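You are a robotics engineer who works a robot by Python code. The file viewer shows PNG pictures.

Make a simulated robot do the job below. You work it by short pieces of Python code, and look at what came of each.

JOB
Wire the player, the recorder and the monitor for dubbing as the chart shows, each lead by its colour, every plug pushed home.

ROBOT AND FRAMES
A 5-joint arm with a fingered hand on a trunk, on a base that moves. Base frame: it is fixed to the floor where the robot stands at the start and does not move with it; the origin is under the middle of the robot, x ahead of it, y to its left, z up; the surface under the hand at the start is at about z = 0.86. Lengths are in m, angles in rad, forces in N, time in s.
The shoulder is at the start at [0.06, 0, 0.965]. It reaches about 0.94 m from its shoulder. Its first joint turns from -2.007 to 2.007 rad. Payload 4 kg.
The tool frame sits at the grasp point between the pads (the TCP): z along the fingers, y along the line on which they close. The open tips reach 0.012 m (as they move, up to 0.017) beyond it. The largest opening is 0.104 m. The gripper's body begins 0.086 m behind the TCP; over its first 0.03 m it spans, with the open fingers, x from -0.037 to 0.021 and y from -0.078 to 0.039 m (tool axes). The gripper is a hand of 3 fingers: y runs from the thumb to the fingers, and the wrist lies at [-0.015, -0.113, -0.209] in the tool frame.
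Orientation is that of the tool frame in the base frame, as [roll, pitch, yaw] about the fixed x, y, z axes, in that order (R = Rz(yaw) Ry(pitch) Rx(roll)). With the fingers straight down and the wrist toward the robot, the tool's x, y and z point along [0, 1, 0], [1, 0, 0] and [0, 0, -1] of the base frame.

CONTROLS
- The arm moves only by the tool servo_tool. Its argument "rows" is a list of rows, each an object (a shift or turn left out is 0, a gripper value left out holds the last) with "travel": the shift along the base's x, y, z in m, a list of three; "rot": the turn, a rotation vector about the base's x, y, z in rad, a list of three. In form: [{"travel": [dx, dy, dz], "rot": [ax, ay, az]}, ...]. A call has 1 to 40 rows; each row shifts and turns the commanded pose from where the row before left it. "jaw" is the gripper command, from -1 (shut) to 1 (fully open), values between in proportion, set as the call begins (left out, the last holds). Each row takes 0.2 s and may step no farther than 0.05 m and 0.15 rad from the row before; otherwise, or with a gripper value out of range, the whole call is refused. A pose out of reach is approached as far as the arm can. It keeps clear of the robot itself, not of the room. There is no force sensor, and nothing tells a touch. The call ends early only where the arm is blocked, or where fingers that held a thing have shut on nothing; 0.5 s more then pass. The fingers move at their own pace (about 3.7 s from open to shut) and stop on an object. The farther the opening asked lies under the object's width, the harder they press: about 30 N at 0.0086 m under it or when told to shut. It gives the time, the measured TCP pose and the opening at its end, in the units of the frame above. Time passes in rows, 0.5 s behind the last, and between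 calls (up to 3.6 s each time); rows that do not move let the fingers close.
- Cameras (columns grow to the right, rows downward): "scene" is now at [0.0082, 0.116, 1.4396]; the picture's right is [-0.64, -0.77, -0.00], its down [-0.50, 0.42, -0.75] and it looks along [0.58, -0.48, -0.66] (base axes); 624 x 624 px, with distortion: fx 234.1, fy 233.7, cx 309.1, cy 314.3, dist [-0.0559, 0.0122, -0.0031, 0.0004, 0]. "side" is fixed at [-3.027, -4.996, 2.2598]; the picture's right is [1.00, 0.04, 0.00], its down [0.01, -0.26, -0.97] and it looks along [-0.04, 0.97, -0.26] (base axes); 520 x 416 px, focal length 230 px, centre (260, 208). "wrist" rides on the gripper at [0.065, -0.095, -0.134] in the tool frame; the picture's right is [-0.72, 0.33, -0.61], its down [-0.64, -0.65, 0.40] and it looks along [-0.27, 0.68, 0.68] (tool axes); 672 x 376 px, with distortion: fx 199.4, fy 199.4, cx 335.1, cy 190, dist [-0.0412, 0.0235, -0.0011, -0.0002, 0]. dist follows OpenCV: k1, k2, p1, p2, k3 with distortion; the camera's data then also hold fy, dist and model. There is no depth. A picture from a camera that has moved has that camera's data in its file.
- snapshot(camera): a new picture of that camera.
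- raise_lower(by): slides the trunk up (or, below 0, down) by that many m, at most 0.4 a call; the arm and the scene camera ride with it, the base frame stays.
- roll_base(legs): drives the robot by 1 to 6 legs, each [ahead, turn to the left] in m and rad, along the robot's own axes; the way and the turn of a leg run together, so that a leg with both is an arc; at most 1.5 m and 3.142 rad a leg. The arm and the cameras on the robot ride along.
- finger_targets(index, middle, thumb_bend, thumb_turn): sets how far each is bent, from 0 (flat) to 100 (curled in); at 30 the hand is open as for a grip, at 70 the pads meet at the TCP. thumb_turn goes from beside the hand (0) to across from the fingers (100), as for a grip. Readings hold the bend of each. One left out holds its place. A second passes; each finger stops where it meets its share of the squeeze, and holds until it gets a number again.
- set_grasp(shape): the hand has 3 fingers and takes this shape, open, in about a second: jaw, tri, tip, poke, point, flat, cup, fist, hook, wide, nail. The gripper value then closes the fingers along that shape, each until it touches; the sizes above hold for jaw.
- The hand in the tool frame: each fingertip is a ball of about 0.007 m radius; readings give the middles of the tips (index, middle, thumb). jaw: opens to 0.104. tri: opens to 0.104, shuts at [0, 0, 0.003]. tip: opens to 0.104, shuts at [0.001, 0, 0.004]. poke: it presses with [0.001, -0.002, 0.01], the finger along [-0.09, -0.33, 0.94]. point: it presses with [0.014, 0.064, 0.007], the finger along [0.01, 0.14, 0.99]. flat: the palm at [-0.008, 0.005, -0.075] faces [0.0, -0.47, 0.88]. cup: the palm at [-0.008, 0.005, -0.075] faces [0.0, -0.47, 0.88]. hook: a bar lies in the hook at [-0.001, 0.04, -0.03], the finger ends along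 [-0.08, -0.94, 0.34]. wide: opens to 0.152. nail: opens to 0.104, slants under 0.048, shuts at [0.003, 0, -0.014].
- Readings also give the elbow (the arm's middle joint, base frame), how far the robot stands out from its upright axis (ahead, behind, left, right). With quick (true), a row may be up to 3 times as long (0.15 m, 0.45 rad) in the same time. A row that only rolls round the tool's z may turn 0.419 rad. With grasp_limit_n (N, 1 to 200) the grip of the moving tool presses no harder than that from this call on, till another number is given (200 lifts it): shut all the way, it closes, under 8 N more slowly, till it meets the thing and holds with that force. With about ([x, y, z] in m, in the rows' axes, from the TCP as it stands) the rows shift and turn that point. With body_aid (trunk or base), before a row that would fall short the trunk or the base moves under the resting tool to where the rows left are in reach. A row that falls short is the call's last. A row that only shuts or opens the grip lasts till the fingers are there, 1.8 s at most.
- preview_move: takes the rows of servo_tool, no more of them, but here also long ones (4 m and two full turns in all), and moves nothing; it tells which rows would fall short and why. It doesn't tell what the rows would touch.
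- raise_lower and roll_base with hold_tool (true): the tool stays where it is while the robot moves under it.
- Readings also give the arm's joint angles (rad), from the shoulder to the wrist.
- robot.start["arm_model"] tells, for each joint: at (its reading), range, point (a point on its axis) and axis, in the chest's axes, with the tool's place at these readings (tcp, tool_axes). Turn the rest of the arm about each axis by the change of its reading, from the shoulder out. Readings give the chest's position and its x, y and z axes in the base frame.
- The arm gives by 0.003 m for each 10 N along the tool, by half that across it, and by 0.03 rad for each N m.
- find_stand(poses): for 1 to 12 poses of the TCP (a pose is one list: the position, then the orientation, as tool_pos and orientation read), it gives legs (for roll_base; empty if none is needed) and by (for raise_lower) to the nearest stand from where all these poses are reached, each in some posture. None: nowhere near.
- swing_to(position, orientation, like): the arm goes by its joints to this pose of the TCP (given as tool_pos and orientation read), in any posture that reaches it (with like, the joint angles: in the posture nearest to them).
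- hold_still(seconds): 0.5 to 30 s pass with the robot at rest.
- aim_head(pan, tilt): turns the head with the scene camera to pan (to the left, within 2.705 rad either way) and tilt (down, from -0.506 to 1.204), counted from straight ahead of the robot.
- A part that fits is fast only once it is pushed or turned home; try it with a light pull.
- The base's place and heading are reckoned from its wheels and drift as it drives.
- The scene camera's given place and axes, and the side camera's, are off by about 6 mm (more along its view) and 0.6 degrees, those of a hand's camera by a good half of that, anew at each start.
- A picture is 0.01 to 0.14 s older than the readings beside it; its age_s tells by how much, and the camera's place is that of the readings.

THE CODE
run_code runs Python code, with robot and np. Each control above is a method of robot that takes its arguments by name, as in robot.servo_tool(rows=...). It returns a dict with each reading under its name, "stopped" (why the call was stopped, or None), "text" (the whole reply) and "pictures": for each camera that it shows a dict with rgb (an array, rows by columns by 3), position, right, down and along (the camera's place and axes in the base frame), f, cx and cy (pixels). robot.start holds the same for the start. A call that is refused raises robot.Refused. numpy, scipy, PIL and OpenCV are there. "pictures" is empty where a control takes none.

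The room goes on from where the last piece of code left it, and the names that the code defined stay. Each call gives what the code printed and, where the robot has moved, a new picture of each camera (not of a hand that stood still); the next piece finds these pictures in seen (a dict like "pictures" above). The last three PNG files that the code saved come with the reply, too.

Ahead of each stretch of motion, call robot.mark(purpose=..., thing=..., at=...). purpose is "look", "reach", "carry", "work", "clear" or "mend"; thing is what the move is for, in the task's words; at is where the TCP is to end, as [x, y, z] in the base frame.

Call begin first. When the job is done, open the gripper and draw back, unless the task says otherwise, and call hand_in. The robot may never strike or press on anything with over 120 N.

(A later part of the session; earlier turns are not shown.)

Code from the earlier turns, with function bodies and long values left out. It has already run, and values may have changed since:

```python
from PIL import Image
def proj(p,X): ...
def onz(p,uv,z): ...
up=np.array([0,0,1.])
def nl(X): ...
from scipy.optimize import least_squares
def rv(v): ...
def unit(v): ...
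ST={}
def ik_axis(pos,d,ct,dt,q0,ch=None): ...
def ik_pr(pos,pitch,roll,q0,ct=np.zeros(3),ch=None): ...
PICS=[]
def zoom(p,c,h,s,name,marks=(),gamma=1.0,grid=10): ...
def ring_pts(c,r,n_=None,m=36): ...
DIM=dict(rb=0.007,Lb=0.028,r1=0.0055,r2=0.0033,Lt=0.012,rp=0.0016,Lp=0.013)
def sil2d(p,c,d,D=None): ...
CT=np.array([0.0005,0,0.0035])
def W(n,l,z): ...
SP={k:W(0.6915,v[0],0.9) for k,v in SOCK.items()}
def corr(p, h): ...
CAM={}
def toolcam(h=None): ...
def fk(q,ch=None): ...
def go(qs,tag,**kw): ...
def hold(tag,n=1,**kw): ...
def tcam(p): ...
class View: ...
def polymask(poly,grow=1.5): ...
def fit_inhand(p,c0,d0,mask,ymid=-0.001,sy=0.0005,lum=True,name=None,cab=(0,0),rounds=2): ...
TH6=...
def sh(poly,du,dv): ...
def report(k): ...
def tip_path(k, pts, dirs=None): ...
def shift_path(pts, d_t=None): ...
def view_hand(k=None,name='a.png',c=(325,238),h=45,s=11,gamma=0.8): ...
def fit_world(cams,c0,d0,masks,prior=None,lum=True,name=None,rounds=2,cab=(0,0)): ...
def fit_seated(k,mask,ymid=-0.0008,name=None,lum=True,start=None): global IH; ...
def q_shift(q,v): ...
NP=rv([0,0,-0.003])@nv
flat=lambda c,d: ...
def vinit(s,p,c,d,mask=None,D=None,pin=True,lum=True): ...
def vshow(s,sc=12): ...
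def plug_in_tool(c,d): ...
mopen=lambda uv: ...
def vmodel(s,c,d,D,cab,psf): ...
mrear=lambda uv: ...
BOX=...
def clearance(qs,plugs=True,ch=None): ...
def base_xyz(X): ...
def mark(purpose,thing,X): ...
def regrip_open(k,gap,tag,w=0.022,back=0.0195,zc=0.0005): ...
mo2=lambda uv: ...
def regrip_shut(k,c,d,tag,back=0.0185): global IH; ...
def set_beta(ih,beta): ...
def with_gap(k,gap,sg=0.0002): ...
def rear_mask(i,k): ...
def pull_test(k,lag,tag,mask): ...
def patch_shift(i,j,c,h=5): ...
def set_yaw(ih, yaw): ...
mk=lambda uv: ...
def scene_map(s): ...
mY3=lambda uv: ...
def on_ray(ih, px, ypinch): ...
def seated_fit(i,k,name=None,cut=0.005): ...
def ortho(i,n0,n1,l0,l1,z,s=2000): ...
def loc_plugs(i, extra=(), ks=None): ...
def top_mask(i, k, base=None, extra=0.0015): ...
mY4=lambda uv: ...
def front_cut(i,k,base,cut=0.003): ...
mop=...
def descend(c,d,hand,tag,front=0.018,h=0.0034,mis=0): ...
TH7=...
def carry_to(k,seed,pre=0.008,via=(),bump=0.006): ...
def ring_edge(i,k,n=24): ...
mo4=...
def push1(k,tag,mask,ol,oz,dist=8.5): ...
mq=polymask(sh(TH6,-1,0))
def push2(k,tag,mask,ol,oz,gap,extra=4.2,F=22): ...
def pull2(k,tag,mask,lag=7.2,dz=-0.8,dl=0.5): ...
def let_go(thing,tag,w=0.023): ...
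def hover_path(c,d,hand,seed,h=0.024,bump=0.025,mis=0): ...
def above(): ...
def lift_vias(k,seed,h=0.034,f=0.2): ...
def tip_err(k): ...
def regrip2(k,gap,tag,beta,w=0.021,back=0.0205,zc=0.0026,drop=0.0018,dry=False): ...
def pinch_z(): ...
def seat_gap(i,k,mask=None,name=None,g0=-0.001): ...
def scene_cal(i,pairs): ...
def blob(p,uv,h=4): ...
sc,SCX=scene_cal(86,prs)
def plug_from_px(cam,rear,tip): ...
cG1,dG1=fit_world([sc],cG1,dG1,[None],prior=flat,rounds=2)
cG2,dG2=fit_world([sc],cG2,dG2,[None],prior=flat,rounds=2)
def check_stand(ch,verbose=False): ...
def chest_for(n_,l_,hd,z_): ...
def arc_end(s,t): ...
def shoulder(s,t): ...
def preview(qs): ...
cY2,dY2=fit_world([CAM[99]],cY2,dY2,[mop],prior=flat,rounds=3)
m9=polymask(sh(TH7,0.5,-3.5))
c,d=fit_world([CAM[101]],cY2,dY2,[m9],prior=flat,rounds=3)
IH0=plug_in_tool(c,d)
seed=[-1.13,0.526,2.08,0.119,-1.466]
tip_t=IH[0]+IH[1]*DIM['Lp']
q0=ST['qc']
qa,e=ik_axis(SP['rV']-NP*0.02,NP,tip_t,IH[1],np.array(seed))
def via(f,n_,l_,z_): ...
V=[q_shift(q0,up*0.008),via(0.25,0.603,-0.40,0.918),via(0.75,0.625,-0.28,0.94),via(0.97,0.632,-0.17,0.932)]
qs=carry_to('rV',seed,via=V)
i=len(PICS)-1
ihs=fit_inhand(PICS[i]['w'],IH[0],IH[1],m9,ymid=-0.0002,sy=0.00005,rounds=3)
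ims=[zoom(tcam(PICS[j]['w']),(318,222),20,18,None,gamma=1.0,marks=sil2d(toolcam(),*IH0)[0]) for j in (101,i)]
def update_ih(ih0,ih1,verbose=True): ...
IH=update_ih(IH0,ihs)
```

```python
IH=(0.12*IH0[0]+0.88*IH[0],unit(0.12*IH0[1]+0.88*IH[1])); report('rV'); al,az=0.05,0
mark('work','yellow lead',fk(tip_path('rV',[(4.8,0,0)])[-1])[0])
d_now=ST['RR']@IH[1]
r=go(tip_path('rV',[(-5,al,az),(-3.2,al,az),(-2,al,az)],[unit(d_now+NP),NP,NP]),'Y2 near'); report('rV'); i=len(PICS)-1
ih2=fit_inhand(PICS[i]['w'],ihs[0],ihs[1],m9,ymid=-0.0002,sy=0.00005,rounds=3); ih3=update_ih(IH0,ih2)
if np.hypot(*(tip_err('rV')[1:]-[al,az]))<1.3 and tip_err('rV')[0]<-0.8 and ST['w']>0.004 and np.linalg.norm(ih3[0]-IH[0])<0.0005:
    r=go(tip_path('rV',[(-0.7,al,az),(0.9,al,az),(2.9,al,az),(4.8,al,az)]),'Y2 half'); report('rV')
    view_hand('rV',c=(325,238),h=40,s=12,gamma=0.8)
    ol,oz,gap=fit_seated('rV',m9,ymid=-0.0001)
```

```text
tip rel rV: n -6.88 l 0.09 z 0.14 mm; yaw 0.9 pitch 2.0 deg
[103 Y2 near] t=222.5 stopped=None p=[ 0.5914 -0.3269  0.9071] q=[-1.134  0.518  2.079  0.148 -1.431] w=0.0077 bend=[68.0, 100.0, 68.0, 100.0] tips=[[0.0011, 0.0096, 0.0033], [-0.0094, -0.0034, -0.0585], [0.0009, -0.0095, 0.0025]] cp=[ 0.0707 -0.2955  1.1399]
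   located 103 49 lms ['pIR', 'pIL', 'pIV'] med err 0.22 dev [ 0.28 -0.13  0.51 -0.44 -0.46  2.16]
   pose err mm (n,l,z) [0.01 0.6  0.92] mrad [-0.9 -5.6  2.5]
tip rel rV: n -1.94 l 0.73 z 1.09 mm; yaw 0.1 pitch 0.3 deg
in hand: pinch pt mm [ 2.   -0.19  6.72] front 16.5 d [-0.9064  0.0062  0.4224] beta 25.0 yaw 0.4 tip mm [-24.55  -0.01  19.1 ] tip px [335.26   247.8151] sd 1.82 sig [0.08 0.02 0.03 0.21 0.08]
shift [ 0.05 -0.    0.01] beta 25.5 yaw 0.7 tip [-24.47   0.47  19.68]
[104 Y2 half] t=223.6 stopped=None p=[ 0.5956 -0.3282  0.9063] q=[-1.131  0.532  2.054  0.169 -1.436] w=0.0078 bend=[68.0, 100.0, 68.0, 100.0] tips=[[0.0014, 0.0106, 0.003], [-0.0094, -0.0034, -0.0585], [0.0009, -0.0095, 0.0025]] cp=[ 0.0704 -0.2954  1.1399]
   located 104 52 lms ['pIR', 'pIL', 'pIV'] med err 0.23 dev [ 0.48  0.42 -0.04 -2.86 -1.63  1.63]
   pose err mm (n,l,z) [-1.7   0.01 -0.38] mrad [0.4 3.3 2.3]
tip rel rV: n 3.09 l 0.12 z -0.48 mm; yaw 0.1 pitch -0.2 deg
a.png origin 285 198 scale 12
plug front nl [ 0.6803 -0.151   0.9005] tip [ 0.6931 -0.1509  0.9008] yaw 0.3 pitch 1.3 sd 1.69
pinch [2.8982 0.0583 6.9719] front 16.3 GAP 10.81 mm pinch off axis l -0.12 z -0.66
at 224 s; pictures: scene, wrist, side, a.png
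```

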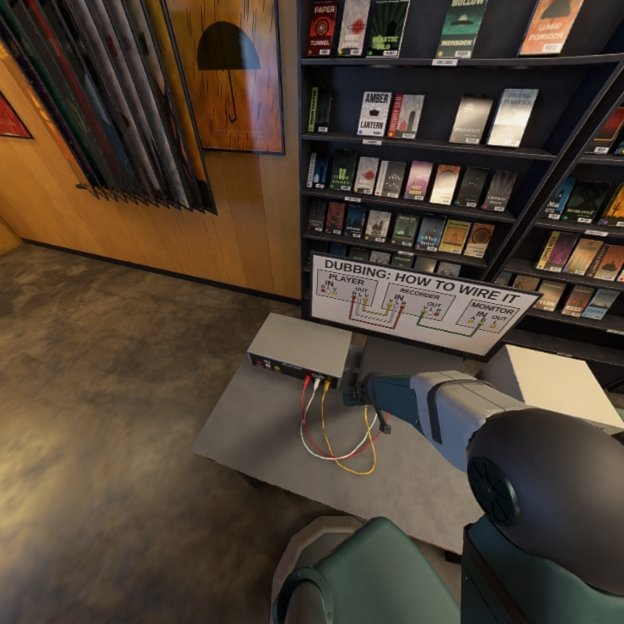

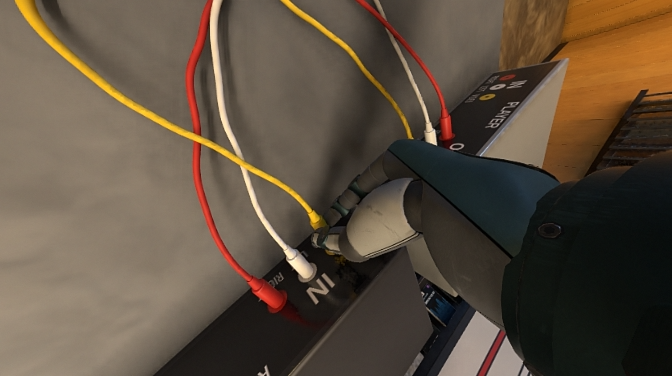

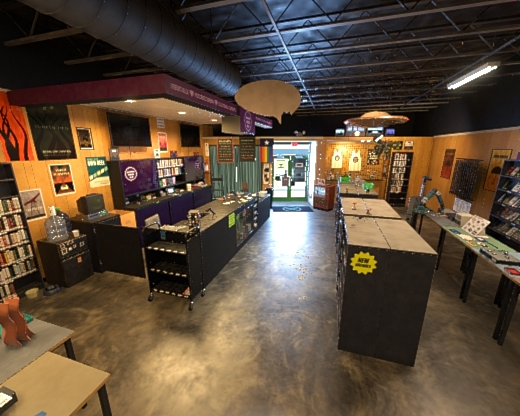

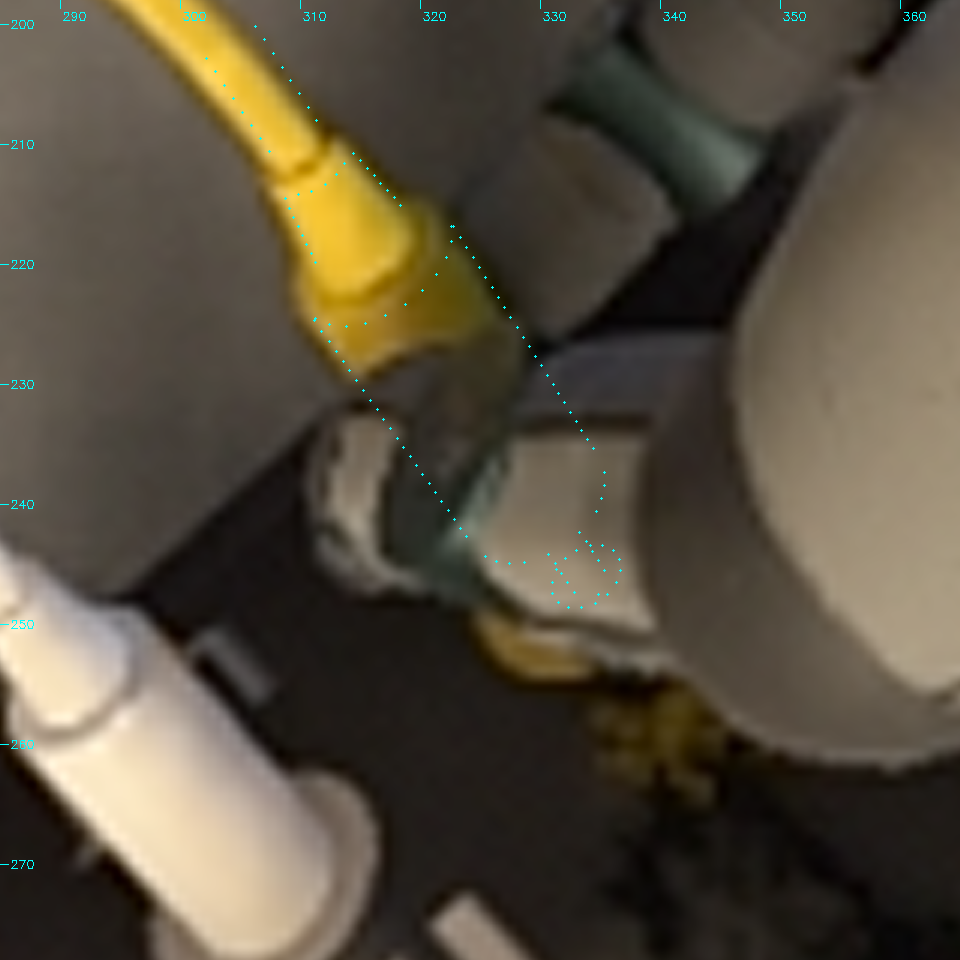

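```python
ol,oz,gap=fit_seated('rV',m9,ymid=0.0003)
r=go(shift_path([(1.1,0,0.3),(2.2,0,0.4)]),'Y2 nudge')
view_hand('rV',c=(325,238),h=40,s=12,gamma=0.8)
ol,oz,gap=fit_seated('rV',m9,ymid=0.0003)
```

```text
plug front nl [ 0.6809 -0.1509  0.9003] tip [ 0.6937 -0.1509  0.9008] yaw 0.1 pitch 2.3 sd 1.69
pinch [2.9868 0.4168 7.3652] front 16.8 GAP 10.21 mm pinch off axis l -0.02 z -1.18
[105 Y2 nudge] t=224.3 stopped=None p=[ 0.5986 -0.329   0.907 ] q=[-1.129  0.532  2.047  0.175 -1.436] w=0.0078 bend=[68.0, 100.0, 68.0, 100.0] tips=[[0.0014, 0.0106, 0.003], [-0.0094, -0.0034, -0.0585], [0.0013, -0.0096, 0.0031]] cp=[ 0.0706 -0.2945  1.1398]
   located 105 51 lms ['pIR', 'pIL', 'pIV'] med err 0.23 dev [ 0.04  0.35  0.82 -2.29 -1.37  2.29]
   pose err mm (n,l,z) [-0.29 -0.01  1.07] mrad [-0.2 -0.2 -0.5]
a.png origin 285 198 scale 12
plug front nl [ 0.6817 -0.151   0.9009] tip [ 0.6945 -0.151   0.9008] yaw 0.3 pitch -0.5 sd 1.78
pinch [3.2414 0.32   7.3445] front 15.9 GAP 9.47 mm pinch off axis l -0.16 z 0.26
at 224 s; pictures: scene, wrist, side, a.png
```

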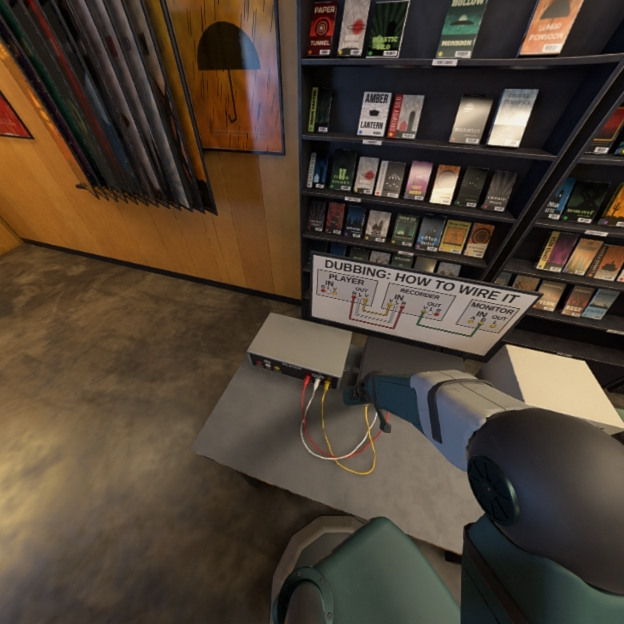

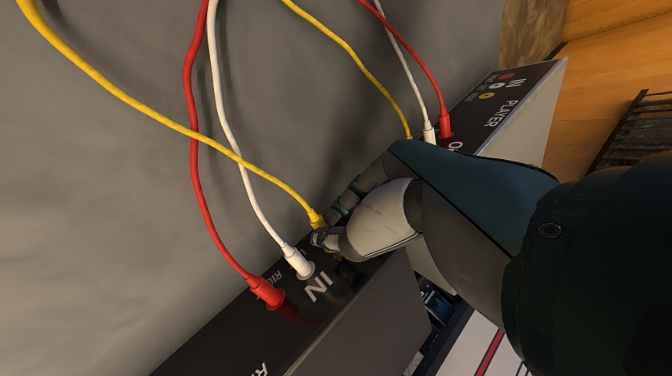

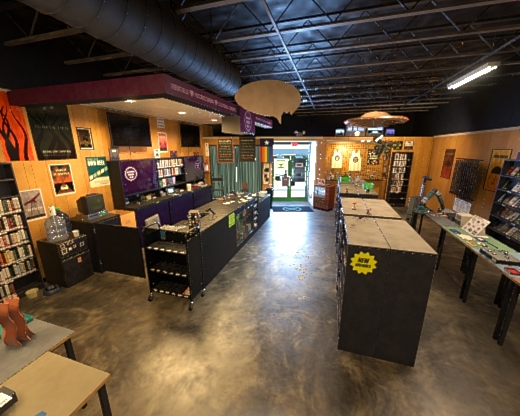

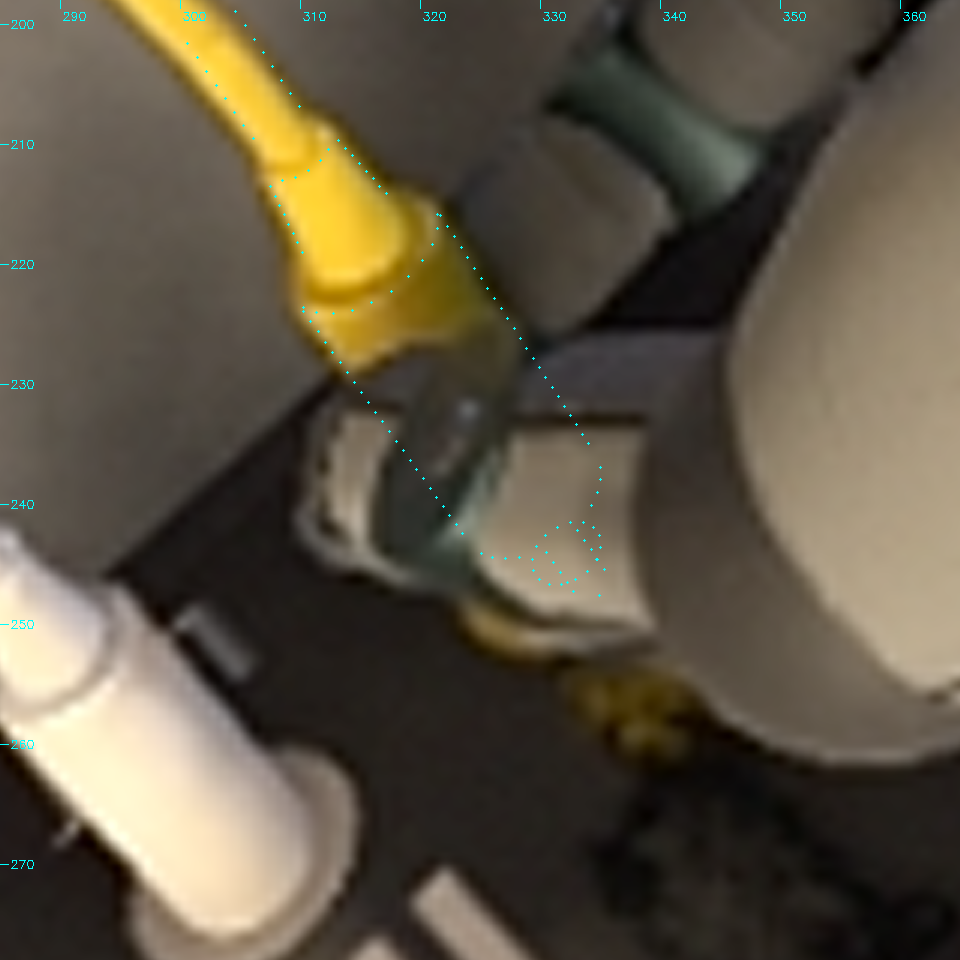

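```python
r=go(shift_path([(1.3,0,-0.2)]),'Y2 nudge2')
ol,oz,gap=fit_seated('rV',m9,ymid=0.0003)
r=regrip2('rV',gap*1e-3,'Y2 regrip open',26,back=0.0215,w=0.0205)
i=len(PICS)-1; c0=SP['rV']-NP*(gap*1e-3)
c,d=fit_world([CAM[i]],c0,unit(NP+up*0.06),[mo4],prior=with_gap('rV',gap*1e-3),rounds=3); IH=plug_in_tool(c,d)
zoom(CAM[i],(320,236),40,12,'a.png',marks=sil2d(CAM[i],c,d)[0],gamma=0.8);
```

```text
[106 Y2 nudge2] t=224.8 stopped=None p=[ 0.6002 -0.3296  0.9072] q=[-1.127  0.538  2.042  0.176 -1.438] w=0.0079 bend=[68.0, 100.0, 68.0, 100.0] tips=[[0.0014, 0.0106, 0.003], [-0.0094, -0.0034, -0.0585], [0.0013, -0.0096, 0.0031]] cp=[ 0.0709 -0.2946  1.1398]
   located 106 49 lms ['pIR', 'pIL', 'pIV'] med err 0.22 dev [ 0.16 -0.68  0.85 -0.68 -1.07  2.05]
   pose err mm (n,l,z) [ 0.37 -0.05 -0.74] mrad [1.  2.4 0.1]
plug front nl [ 0.6837 -0.151   0.9004] tip [ 0.6965 -0.151   0.9009] yaw 0.4 pitch 2.3 sd 1.99
pinch [3.1196 0.4741 7.7113] front 16.0 GAP 7.44 mm pinch off axis l -0.22 z -0.99
clear mm: {'player': (38, 'm2', 0), 'rec': (14, 't0', 0), 'table': (29, 'i1', 3), 'rL': (11, 't0', 3), 'rR': (45, 't0', 3)} rows 3
q=[-1.127  0.542  2.061  0.149 -1.444] beta=26.0 phi=31.3 cam=[ 0.544  -0.1817  1.0285]
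[107 Y2 regrip open] t=226.9 stopped=None p=[ 0.595  -0.3302  0.9005] q=[-1.127  0.543  2.061  0.15  -1.438] w=0.0214 bend=[62.0, 93.0, 63.0, 100.0] tips=[[0.0002, 0.0171, 0.0043], [-0.0086, -0.0027, -0.0471], [0.0001, -0.0178, 0.0027]] cp=[ 0.071  -0.2947  1.1398]
   located 107 53 lms ['pIR', 'pIL', 'pIV'] med err 0.24 dev [ 1.23  0.5   0.58 -2.92 -0.66  1.8 ]
   pose err mm (n,l,z) [ 1.2  -0.24 -0.43] mrad [ 2.4  1.1 -7.2]
plug front nl [ 0.6837 -0.1513  0.9002] tip [ 0.6965 -0.1508  0.901 ] yaw 2.3 pitch 3.7 sd 1.84
plug in tool: pinch [ 0.27 -1.76  2.94] front 20.0 beta 21.3 yaw 0.5 tips above axis 30.72
a.png origin 280 196 scale 12
at 227 s; pictures: scene, wrist, side, a.png
```

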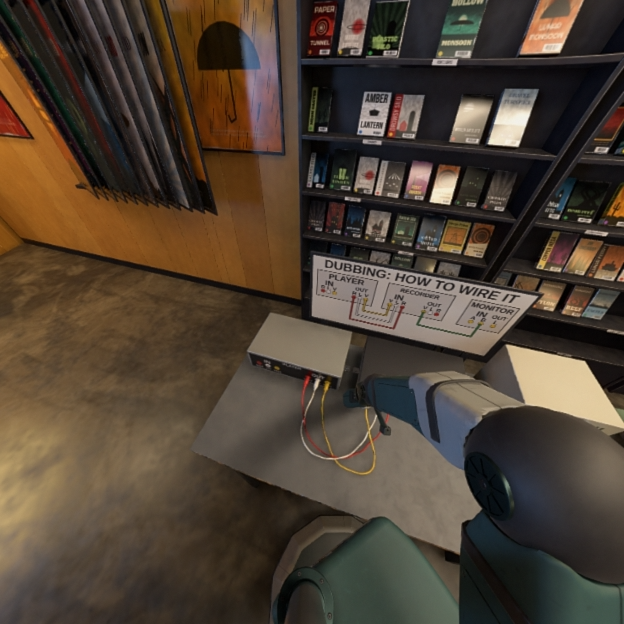

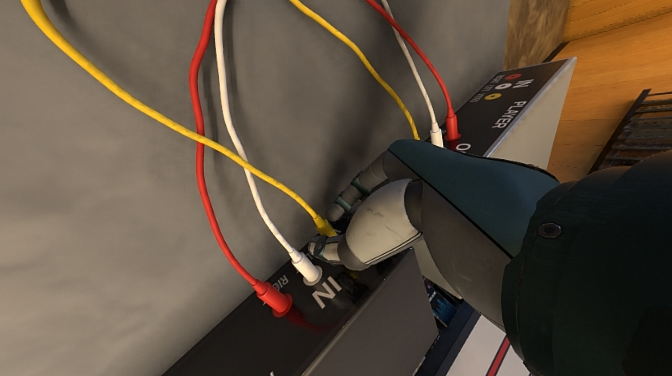

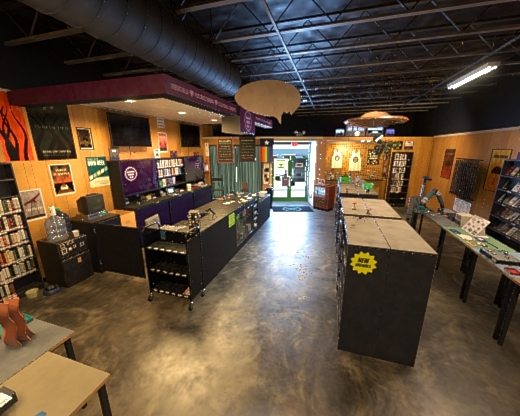

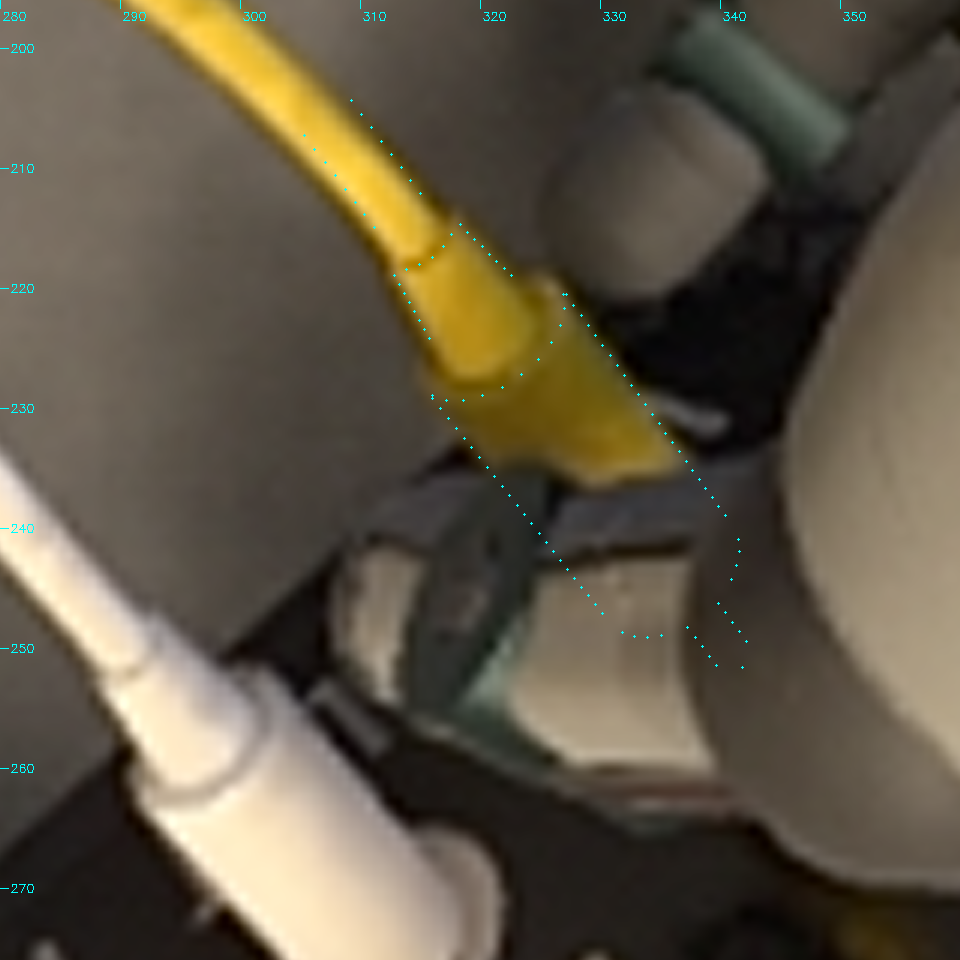

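```python
qs=shift_path([(0,-0.3,0.6)]); qs=qs+[qs[-1]]*4
r=go(qs,'Y2 regrip shut',jaw=-1,grasp_limit_n=8); IH=plug_in_tool(c,d)
ym=float(ST['tips'][0,1]+ST['tips'][2,1])/2
ol,oz,gap=fit_seated('rV',polymask(sh(TH6,0,1.5)),ymid=ym)
view_hand('rV',name='b.png',c=(325,235),h=40,s=12,gamma=0.8)
if 1.5<pinch_z()<4.3 and ST['w']>0.006:
    ol,oz,gap=push1('rV','Y2 push',mq,ol,oz-0.3,dist=7.5)
    view_hand('rV',c=(325,235),h=40,s=12,gamma=0.8)
```

```text
[108 Y2 regrip shut] t=228.9 stopped=None p=[ 0.5947 -0.3309  0.9007] q=[-1.126  0.541  2.063  0.15  -1.447] w=0.0074 bend=[66.0, 99.0, 67.0, 100.0] tips=[[0.0018, 0.0108, 0.004], [-0.0089, -0.0031, -0.0559], [0.0007, -0.0105, 0.0032]] cp=[ 0.071  -0.2947  1.1398]
   located 108 55 lms ['pIR', 'pIL', 'pIV'] med err 0.18 dev [-0.63  0.59  0.79 -1.68 -1.94  3.16]
   pose err mm (n,l,z) [-0.38 -0.59  0.28] mrad [-3.7  0.9  6.4]
plug in tool: pinch [ 0.4  -0.54  3.24] front 20.4 beta 21.5 yaw 0.1 tips above axis 31.61
plug front nl [ 0.6839 -0.1511  0.9001] tip [ 0.6967 -0.1509  0.901 ] yaw 0.8 pitch 4.0 sd 1.82
pinch [0.9475 0.1938 2.7277] front 21.3 GAP 7.21 mm pinch off axis l -0.45 z -2.13
b.png origin 285 195 scale 12
[109 Y2 push] t=230.2 stopped=None p=[ 0.5994 -0.3308  0.9042] q=[-1.124  0.545  2.042  0.173 -1.449] w=0.0060 bend=[67.0, 100.0, 68.0, 100.0] tips=[[0.0031, 0.0095, 0.0049], [-0.0092, -0.0023, -0.0584], [0.002, -0.0096, 0.0023]] cp=[ 0.0702 -0.2944  1.1398]
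   located 109 58 lms ['pIR', 'pIL', 'pIV'] med err 0.21 dev [-0.29  0.62  0.67 -1.16  0.19  1.98]
   pose err mm (n,l,z) [-3.12  0.51  0.32] mrad [ 0.5  2.3 -0.6]
plug front nl [ 0.6849 -0.1509  0.9011] tip [ 0.6977 -0.151   0.9006] yaw -0.1 pitch -2.3 sd 1.85
pinch [ 0.904  -0.4458  2.6016] front 17.9 GAP 6.25 mm pinch off axis l 0.03 z 1.07
a.png origin 285 195 scale 12
at 230 s; pictures: scene, wrist, side, b.png, a.png
```

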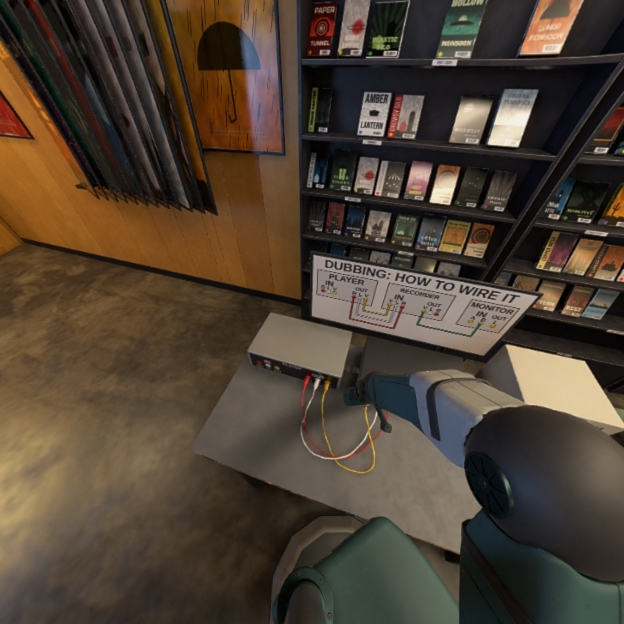

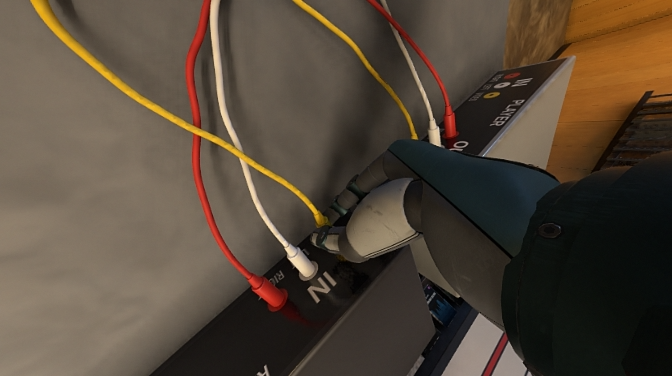

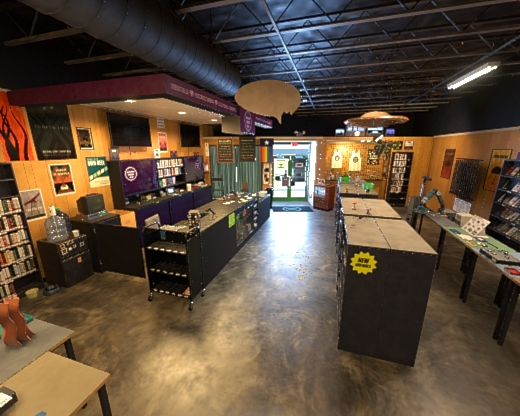

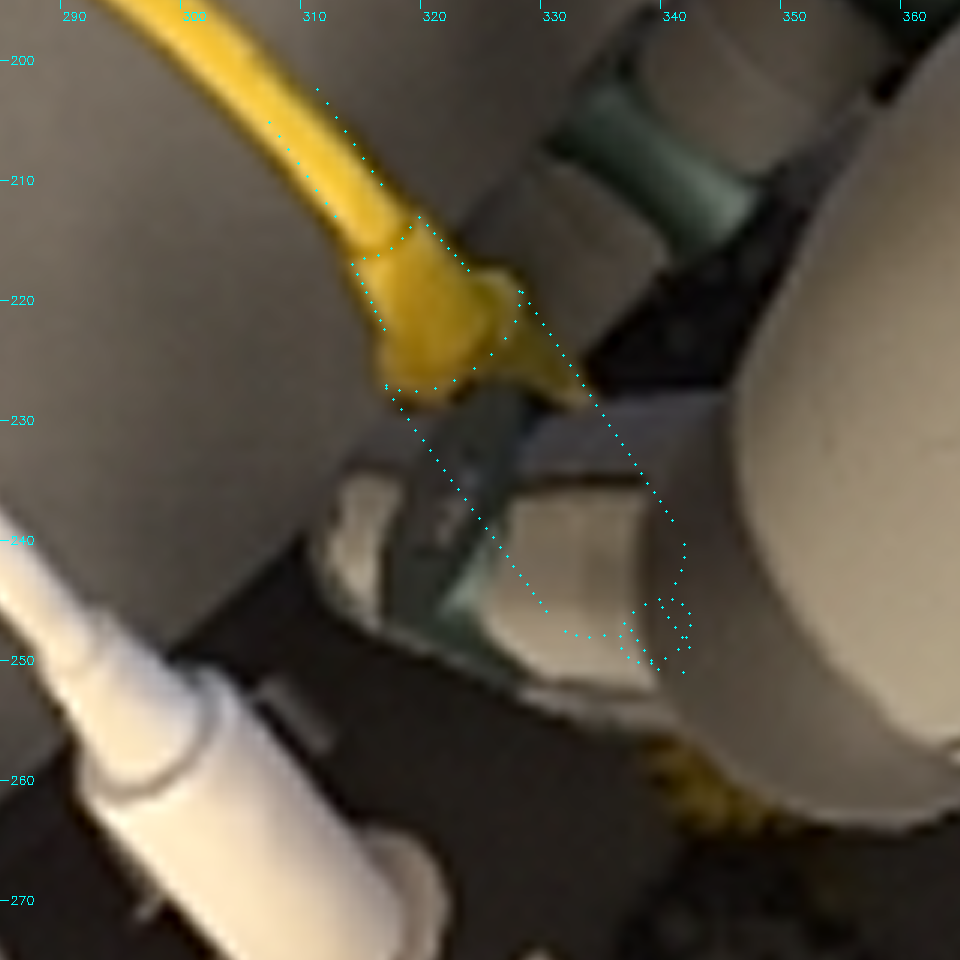

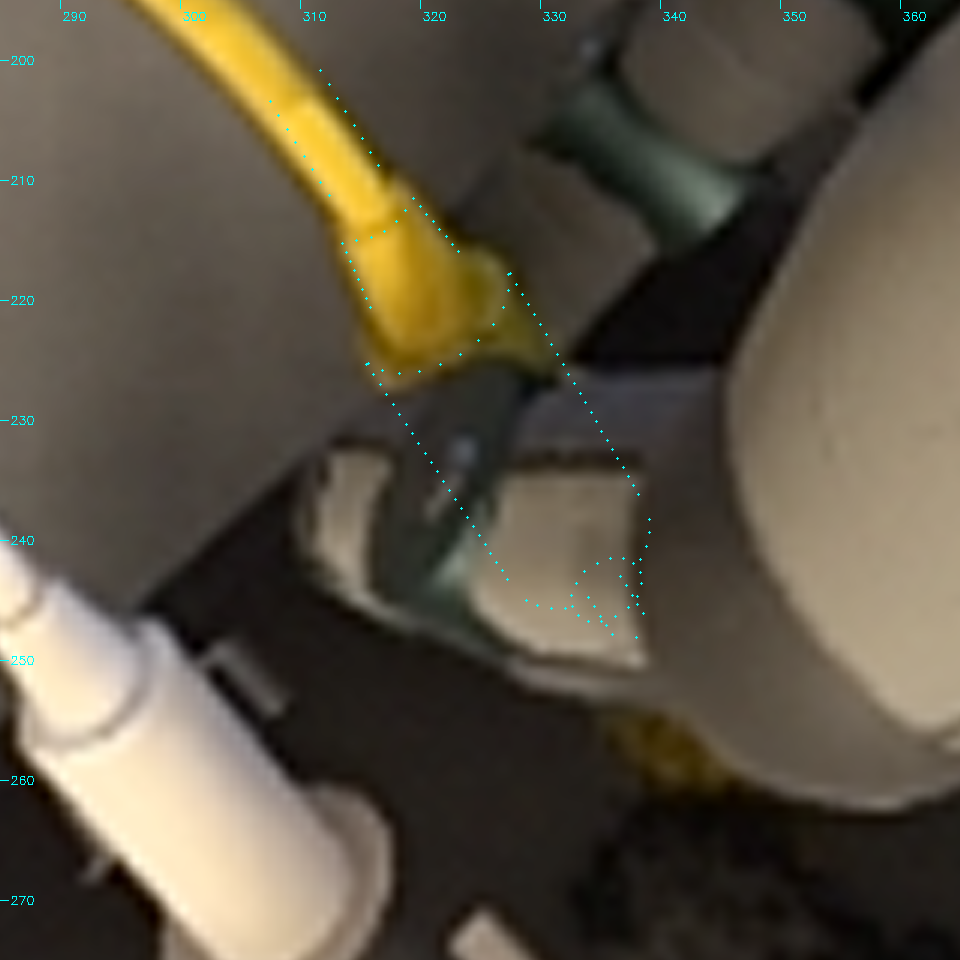

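```python
mq2=polymask(sh(TH6,-1,-1)); g_=seat_gap(109,'rV',mq2,g0=0.0055)
ol,oz,gap=push2('rV','Y2 home',mq2,0.0,0.5,max(g_,5.4))
view_hand('rV',name='b.png',c=(320,238),h=40,s=12,gamma=0.8)
if ST['gap']<0.35:
    pull2('rV','Y2 pull',polymask(sh(TH6,0,1.0)),dz=-0.3,dl=0); i=len(PICS)-1
    zoom(CAM[i],(320,238),40,12,'a.png',marks=sil2d(CAM[i],SP['rV'],NP)[0],gamma=0.8); plug_in_tool(SP['rV'],NP)
```

```text
plug front nl [ 0.6862 -0.1508  0.9008] tip [ 0.699  -0.1509  0.9008] yaw -0.3 pitch -0.0 sd 1.97
rV seated gap 4.92 mm
[110 Y2 home] t=231.5 stopped=None p=[ 0.6059 -0.3317  0.9023] q=[-1.121  0.562  2.016  0.187 -1.454] w=0.0051 bend=[68.0, 100.0, 68.0, 100.0] tips=[[0.0017, 0.0089, 0.0039], [-0.0092, -0.0023, -0.0584], [0.0036, -0.011, 0.0027]] cp=[ 0.0695 -0.2951  1.1404]
   located 110 59 lms ['pIR', 'pIL', 'pIV'] med err 0.25 dev [ 2.06 -0.73  0.56 -2.12  0.95  1.83]
   pose err mm (n,l,z) [-3.23  0.5  -0.71] mrad [ 0.5 -0.9  1.9]
plug front nl [ 0.6909 -0.1509  0.9008] tip [ 0.7037 -0.151   0.9008] yaw -0.1 pitch -0.0 sd 1.80
rV seated gap 0.23 mm
lag added 3.2
plug front nl [ 0.6908 -0.151   0.9008] tip [ 0.7036 -0.1511  0.9007] yaw -0.3 pitch -0.2 sd 1.78
pinch [ 0.9622 -0.8999  2.7225] front 17.4 GAP 0.29 mm pinch off axis l 0.06 z 0.06
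b.png origin 280 198 scale 12
[111 Y2 pull] t=232.9 stopped=None p=[ 0.6027 -0.3308  0.9041] q=[-1.122  0.55   2.037  0.164 -1.45 ] w=0.0051 bend=[66.0, 99.0, 68.0, 100.0] tips=[[0.0007, 0.0111, 0.0042], [-0.0092, -0.0024, -0.0548], [0.001, -0.0116, 0.0031]] cp=[ 0.0714 -0.2954  1.1389]
   located 111 57 lms ['pIR', 'pIL', 'pIV'] med err 0.20 dev [ 0.44 -0.35  0.9  -2.21 -1.3   1.62]
   pose err mm (n,l,z) [ 6.97 -0.36  0.87] mrad [ 0.8 -6.1 -1.1]
plug front nl [ 0.6913 -0.1511  0.9007] tip [ 0.7041 -0.1511  0.9007] yaw 0.1 pitch 0.0 sd 1.96
rV seated gap -0.17 mm
a.png origin 280 198 scale 12
plug in tool: pinch [ 0.45 -0.33  3.41] front 19.6 beta 26.1 yaw 0.2 tips above axis 33.81
at 233 s; pictures: scene, wrist, side, b.png, a.png
```

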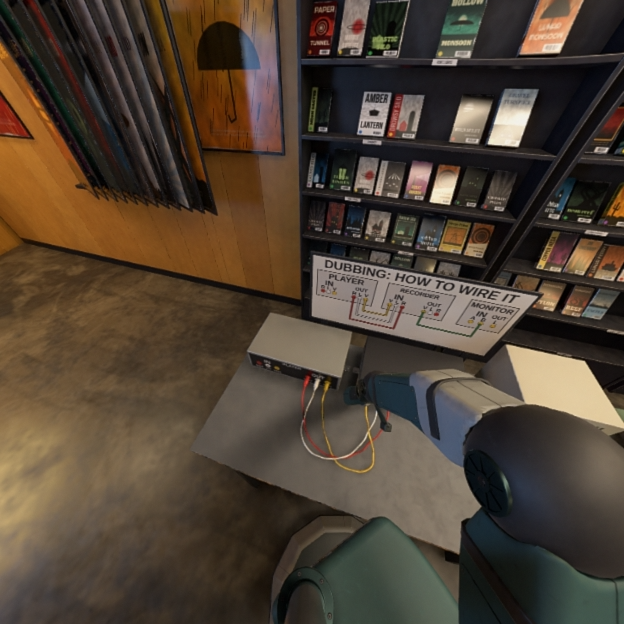

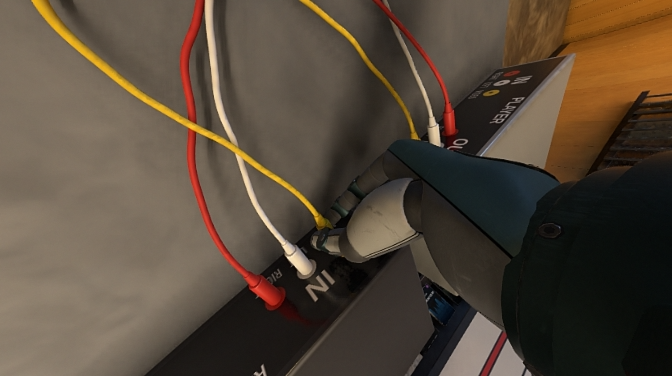

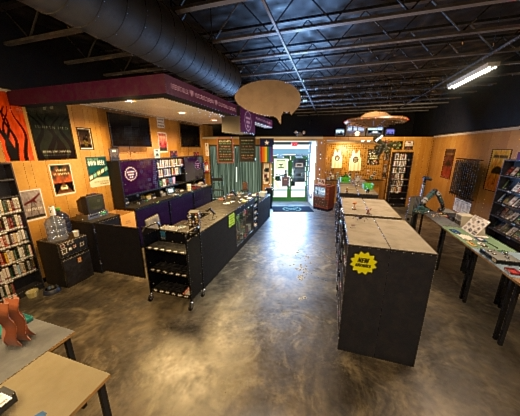

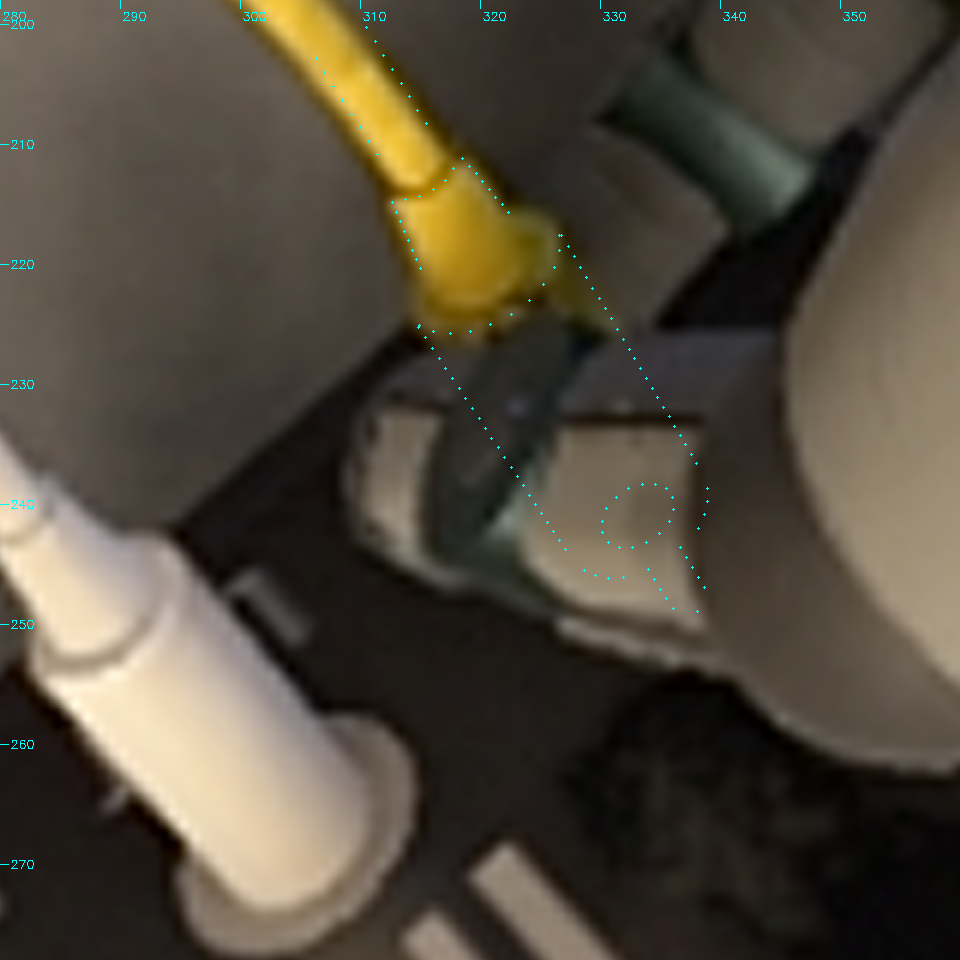

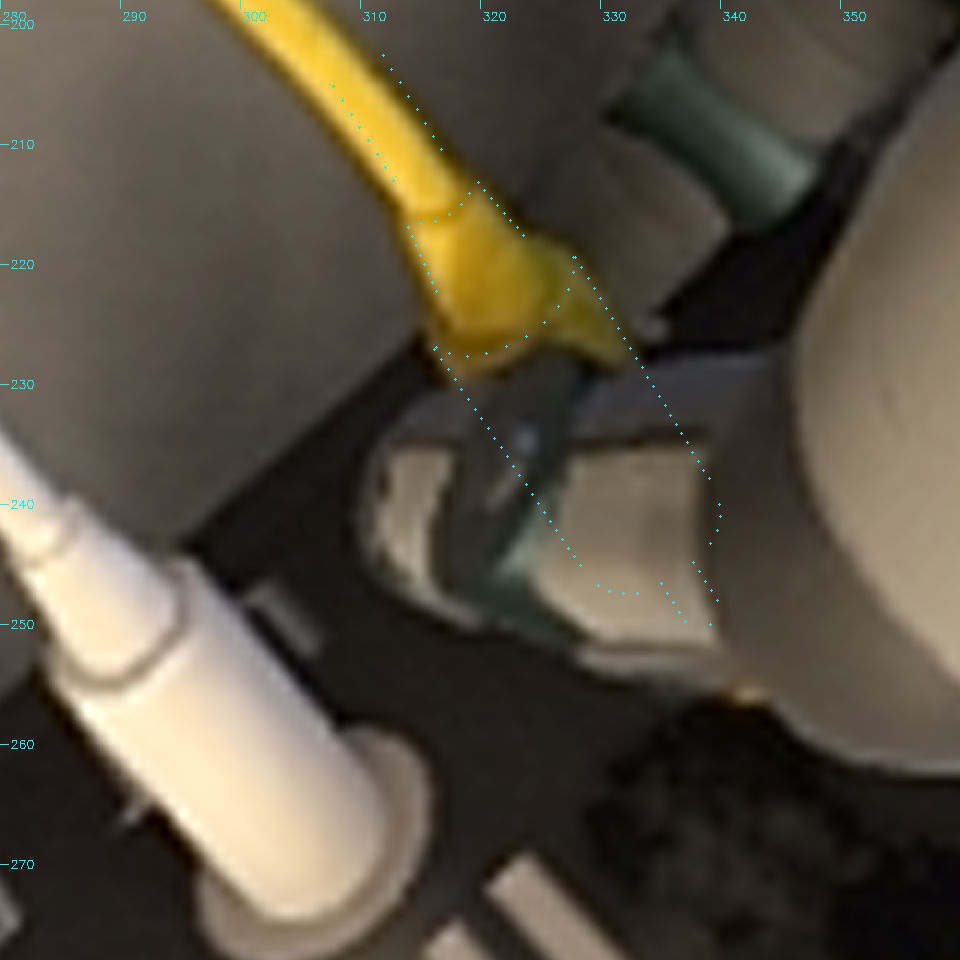

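```python
s99=corr(scene_map(PICS[99]['s']),SCX)
prs=[(k,blob(s99,blob(s99,proj(s99,SP[k])[0],5))) for k in ('mA','mB','mO','oV','pIV')]
s99,x99=scene_cal(99,prs)
zoom(s99,(565,545),55,9,'a.png',marks=np.r_[sil2d(s99,cG1,dG1)[0][::4],sil2d(s99,cG2,dG2)[0][::4]])
c_,d_=fit_world([s99],cG1,dG1,[None],prior=flat,rounds=3)
zoom(sc,(470,240),60,8,'b.png')
print('card foot',nl(onz(sc,[(447.5,284.5),(504,259),(432,263)],0.8607)))
```

```text
scene corr [ 1.7 -2.2  3.1  7.9  4.4 -9.4] [-0.  -0.1 -0.1 -0.1  0.1  0.1 -0.   0.   0.   0. ]
a.png origin 510 490 scale 9
plug front nl [ 0.4253 -0.6065  0.8667] tip [ 0.4127 -0.6086  0.8667] yaw -170.3 pitch 0.0 sd 1.90
b.png origin 410 180 scale 8
card foot [[ 0.6582 -0.8538  0.8607]
 [ 0.6542 -1.2716  0.8607]
 [ 0.7971 -0.9259  0.8607]]
at 233 s; pictures: a.png, b.png
```

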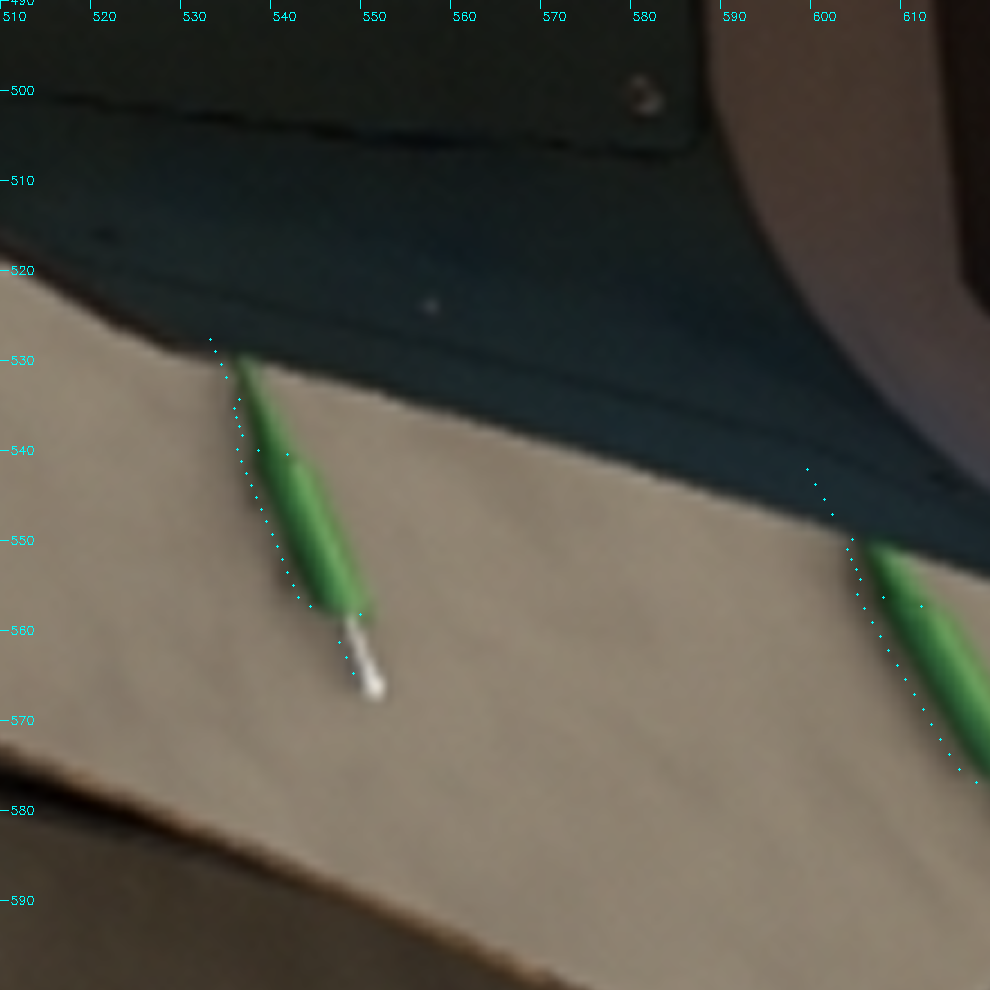

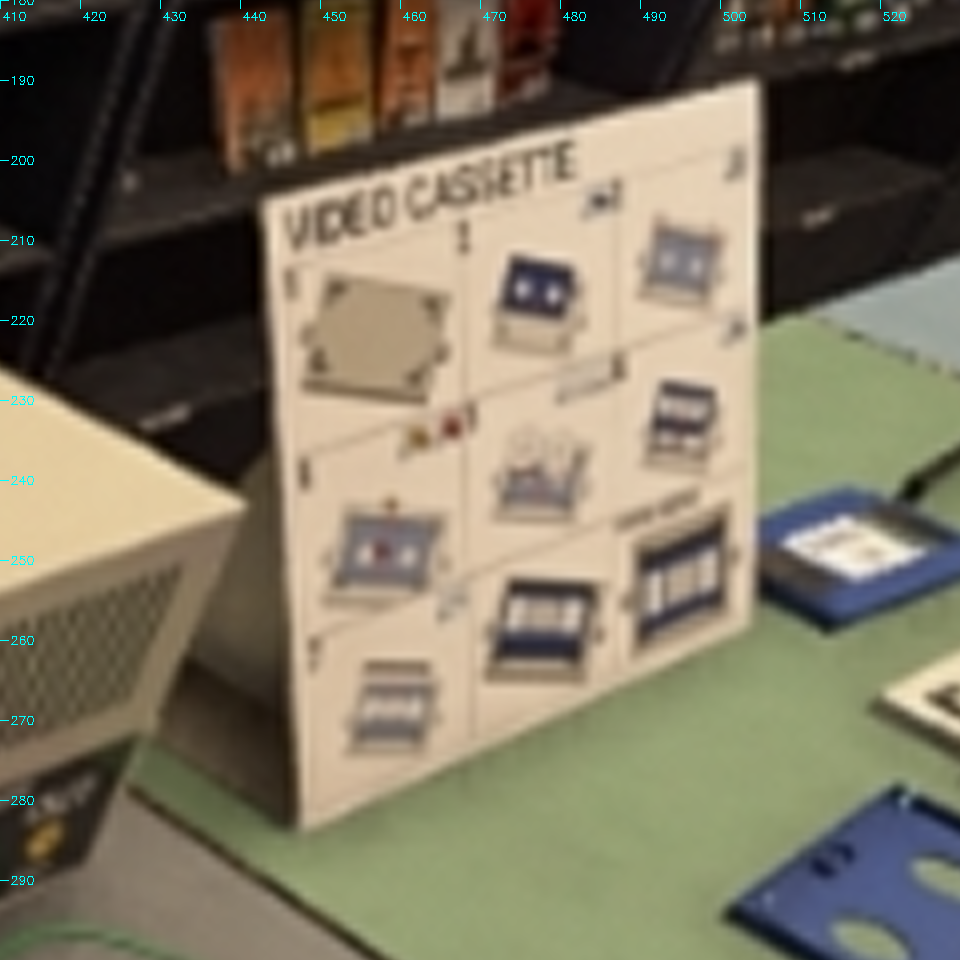

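```python
cG1,dG1=c_,d_; BOX['card']=((0.655,-1.28,0.86),(0.85,-0.85,1.17))
r=let_go('yellow lead','Y2 clear',w=0.022); i=len(PICS)-1; seat_gap(i,'rV',rear_mask(i,'rV'),g0=0)
zoom(CAM[i],(305,245),50,10,'b.png',gamma=0.8)
qs,qg=hover_path(cG1,dG1,1,[0.03,1.0,1.46,1.5,-2.33],h=0.026,bump=0.035)
pv=preview(qs+[qg])
if 'every row is in reach' in pv['text']:
    mark('reach','green lead',fk(qg)[0])
    r=go(qs,'G1 hover'); i=len(PICS)-1
    zoom(CAM[i],(312,228),50,10,'a.png',marks=sil2d(CAM[i],cG1,dG1)[0],gamma=0.7)
```

```text
clear mm: {'player': (37, 'm2', 0), 'rec': (11, 't0', 0), 'table': (32, 'i1', 0), 'rL': (11, 't0', 0), 'rR': (45, 't0', 0), 'rV': (-4, 't0', 0)} rows 4
[112 Y2 clear] t=235.3 stopped=None p=[ 0.584  -0.3128  0.9302] q=[-1.166  0.452  2.1    0.197 -1.449] w=0.0197 bend=[61.0, 93.0, 62.0, 100.0] tips=[[0.0, 0.0175, 0.004], [-0.0092, -0.0042, -0.0485], [0.0, -0.0187, 0.0028]] cp=[ 0.0714 -0.2953  1.1389]
   located 112 51 lms ['pIR', 'pIL', 'pIV'] med err 0.27 dev [-0.02  0.36  0.31 -1.67 -0.55 -0.07]
   pose err mm (n,l,z) [-1.45 -0.83 -0.21] mrad [-0.4 -4.  -3. ]
plug front nl [ 0.6913 -0.1509  0.9008] tip [ 0.7041 -0.151   0.9008] yaw -0.1 pitch 0.0 sd 2.49
rV seated gap -0.19 mm
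b.png origin 255 195 scale 10
q=[ 0.035  0.997  1.463  1.518 -2.325] beta=32.7 phi=0.0 cam=[ 0.4786 -0.6939  1.0202]
clear mm: {'player': (53, 'm2', 0), 'rec': (33, 't0', 0), 'mon': (53, 'wrist', 14), 'table': (40, 'i1', 16), 'rL': (29, 'i0', 2), 'rR': (42, 'i0', 3), 'rV': (16, 'i0', 1)} rows 16
every row is in reach
fingertips at the last pose, as now bent (base frame): [[0.262, -0.688, 0.869], [0.295, -0.714, 0.908], [0.258, -0.725, 0.87]]
[113 G1 hover] t=239.0 stopped=None p=[ 0.2604 -0.7058  0.898 ] q=[ 0.035  0.944  1.482  1.555 -2.33 ] w=0.0197 bend=[61.0, 93.0, 62.0, 100.0] tips=[[0.0, 0.0175, 0.004], [-0.0092, -0.0042, -0.0485], [0.0, -0.0187, 0.0028]] cp=[ 0.0713 -0.2953  1.1389]
   located 113 6 lms ['pIV'] med err 0.39 dev [-0.18  0.25  0.51  0.53  0.86  1.84]
   pose err mm (n,l,z) [-0.27  0.35 -0.12] mrad [ 6.1 -1.6  3. ]
a.png origin 262 178 scale 10
at 239 s; pictures: scene, wrist, side, b.png, a.png
```

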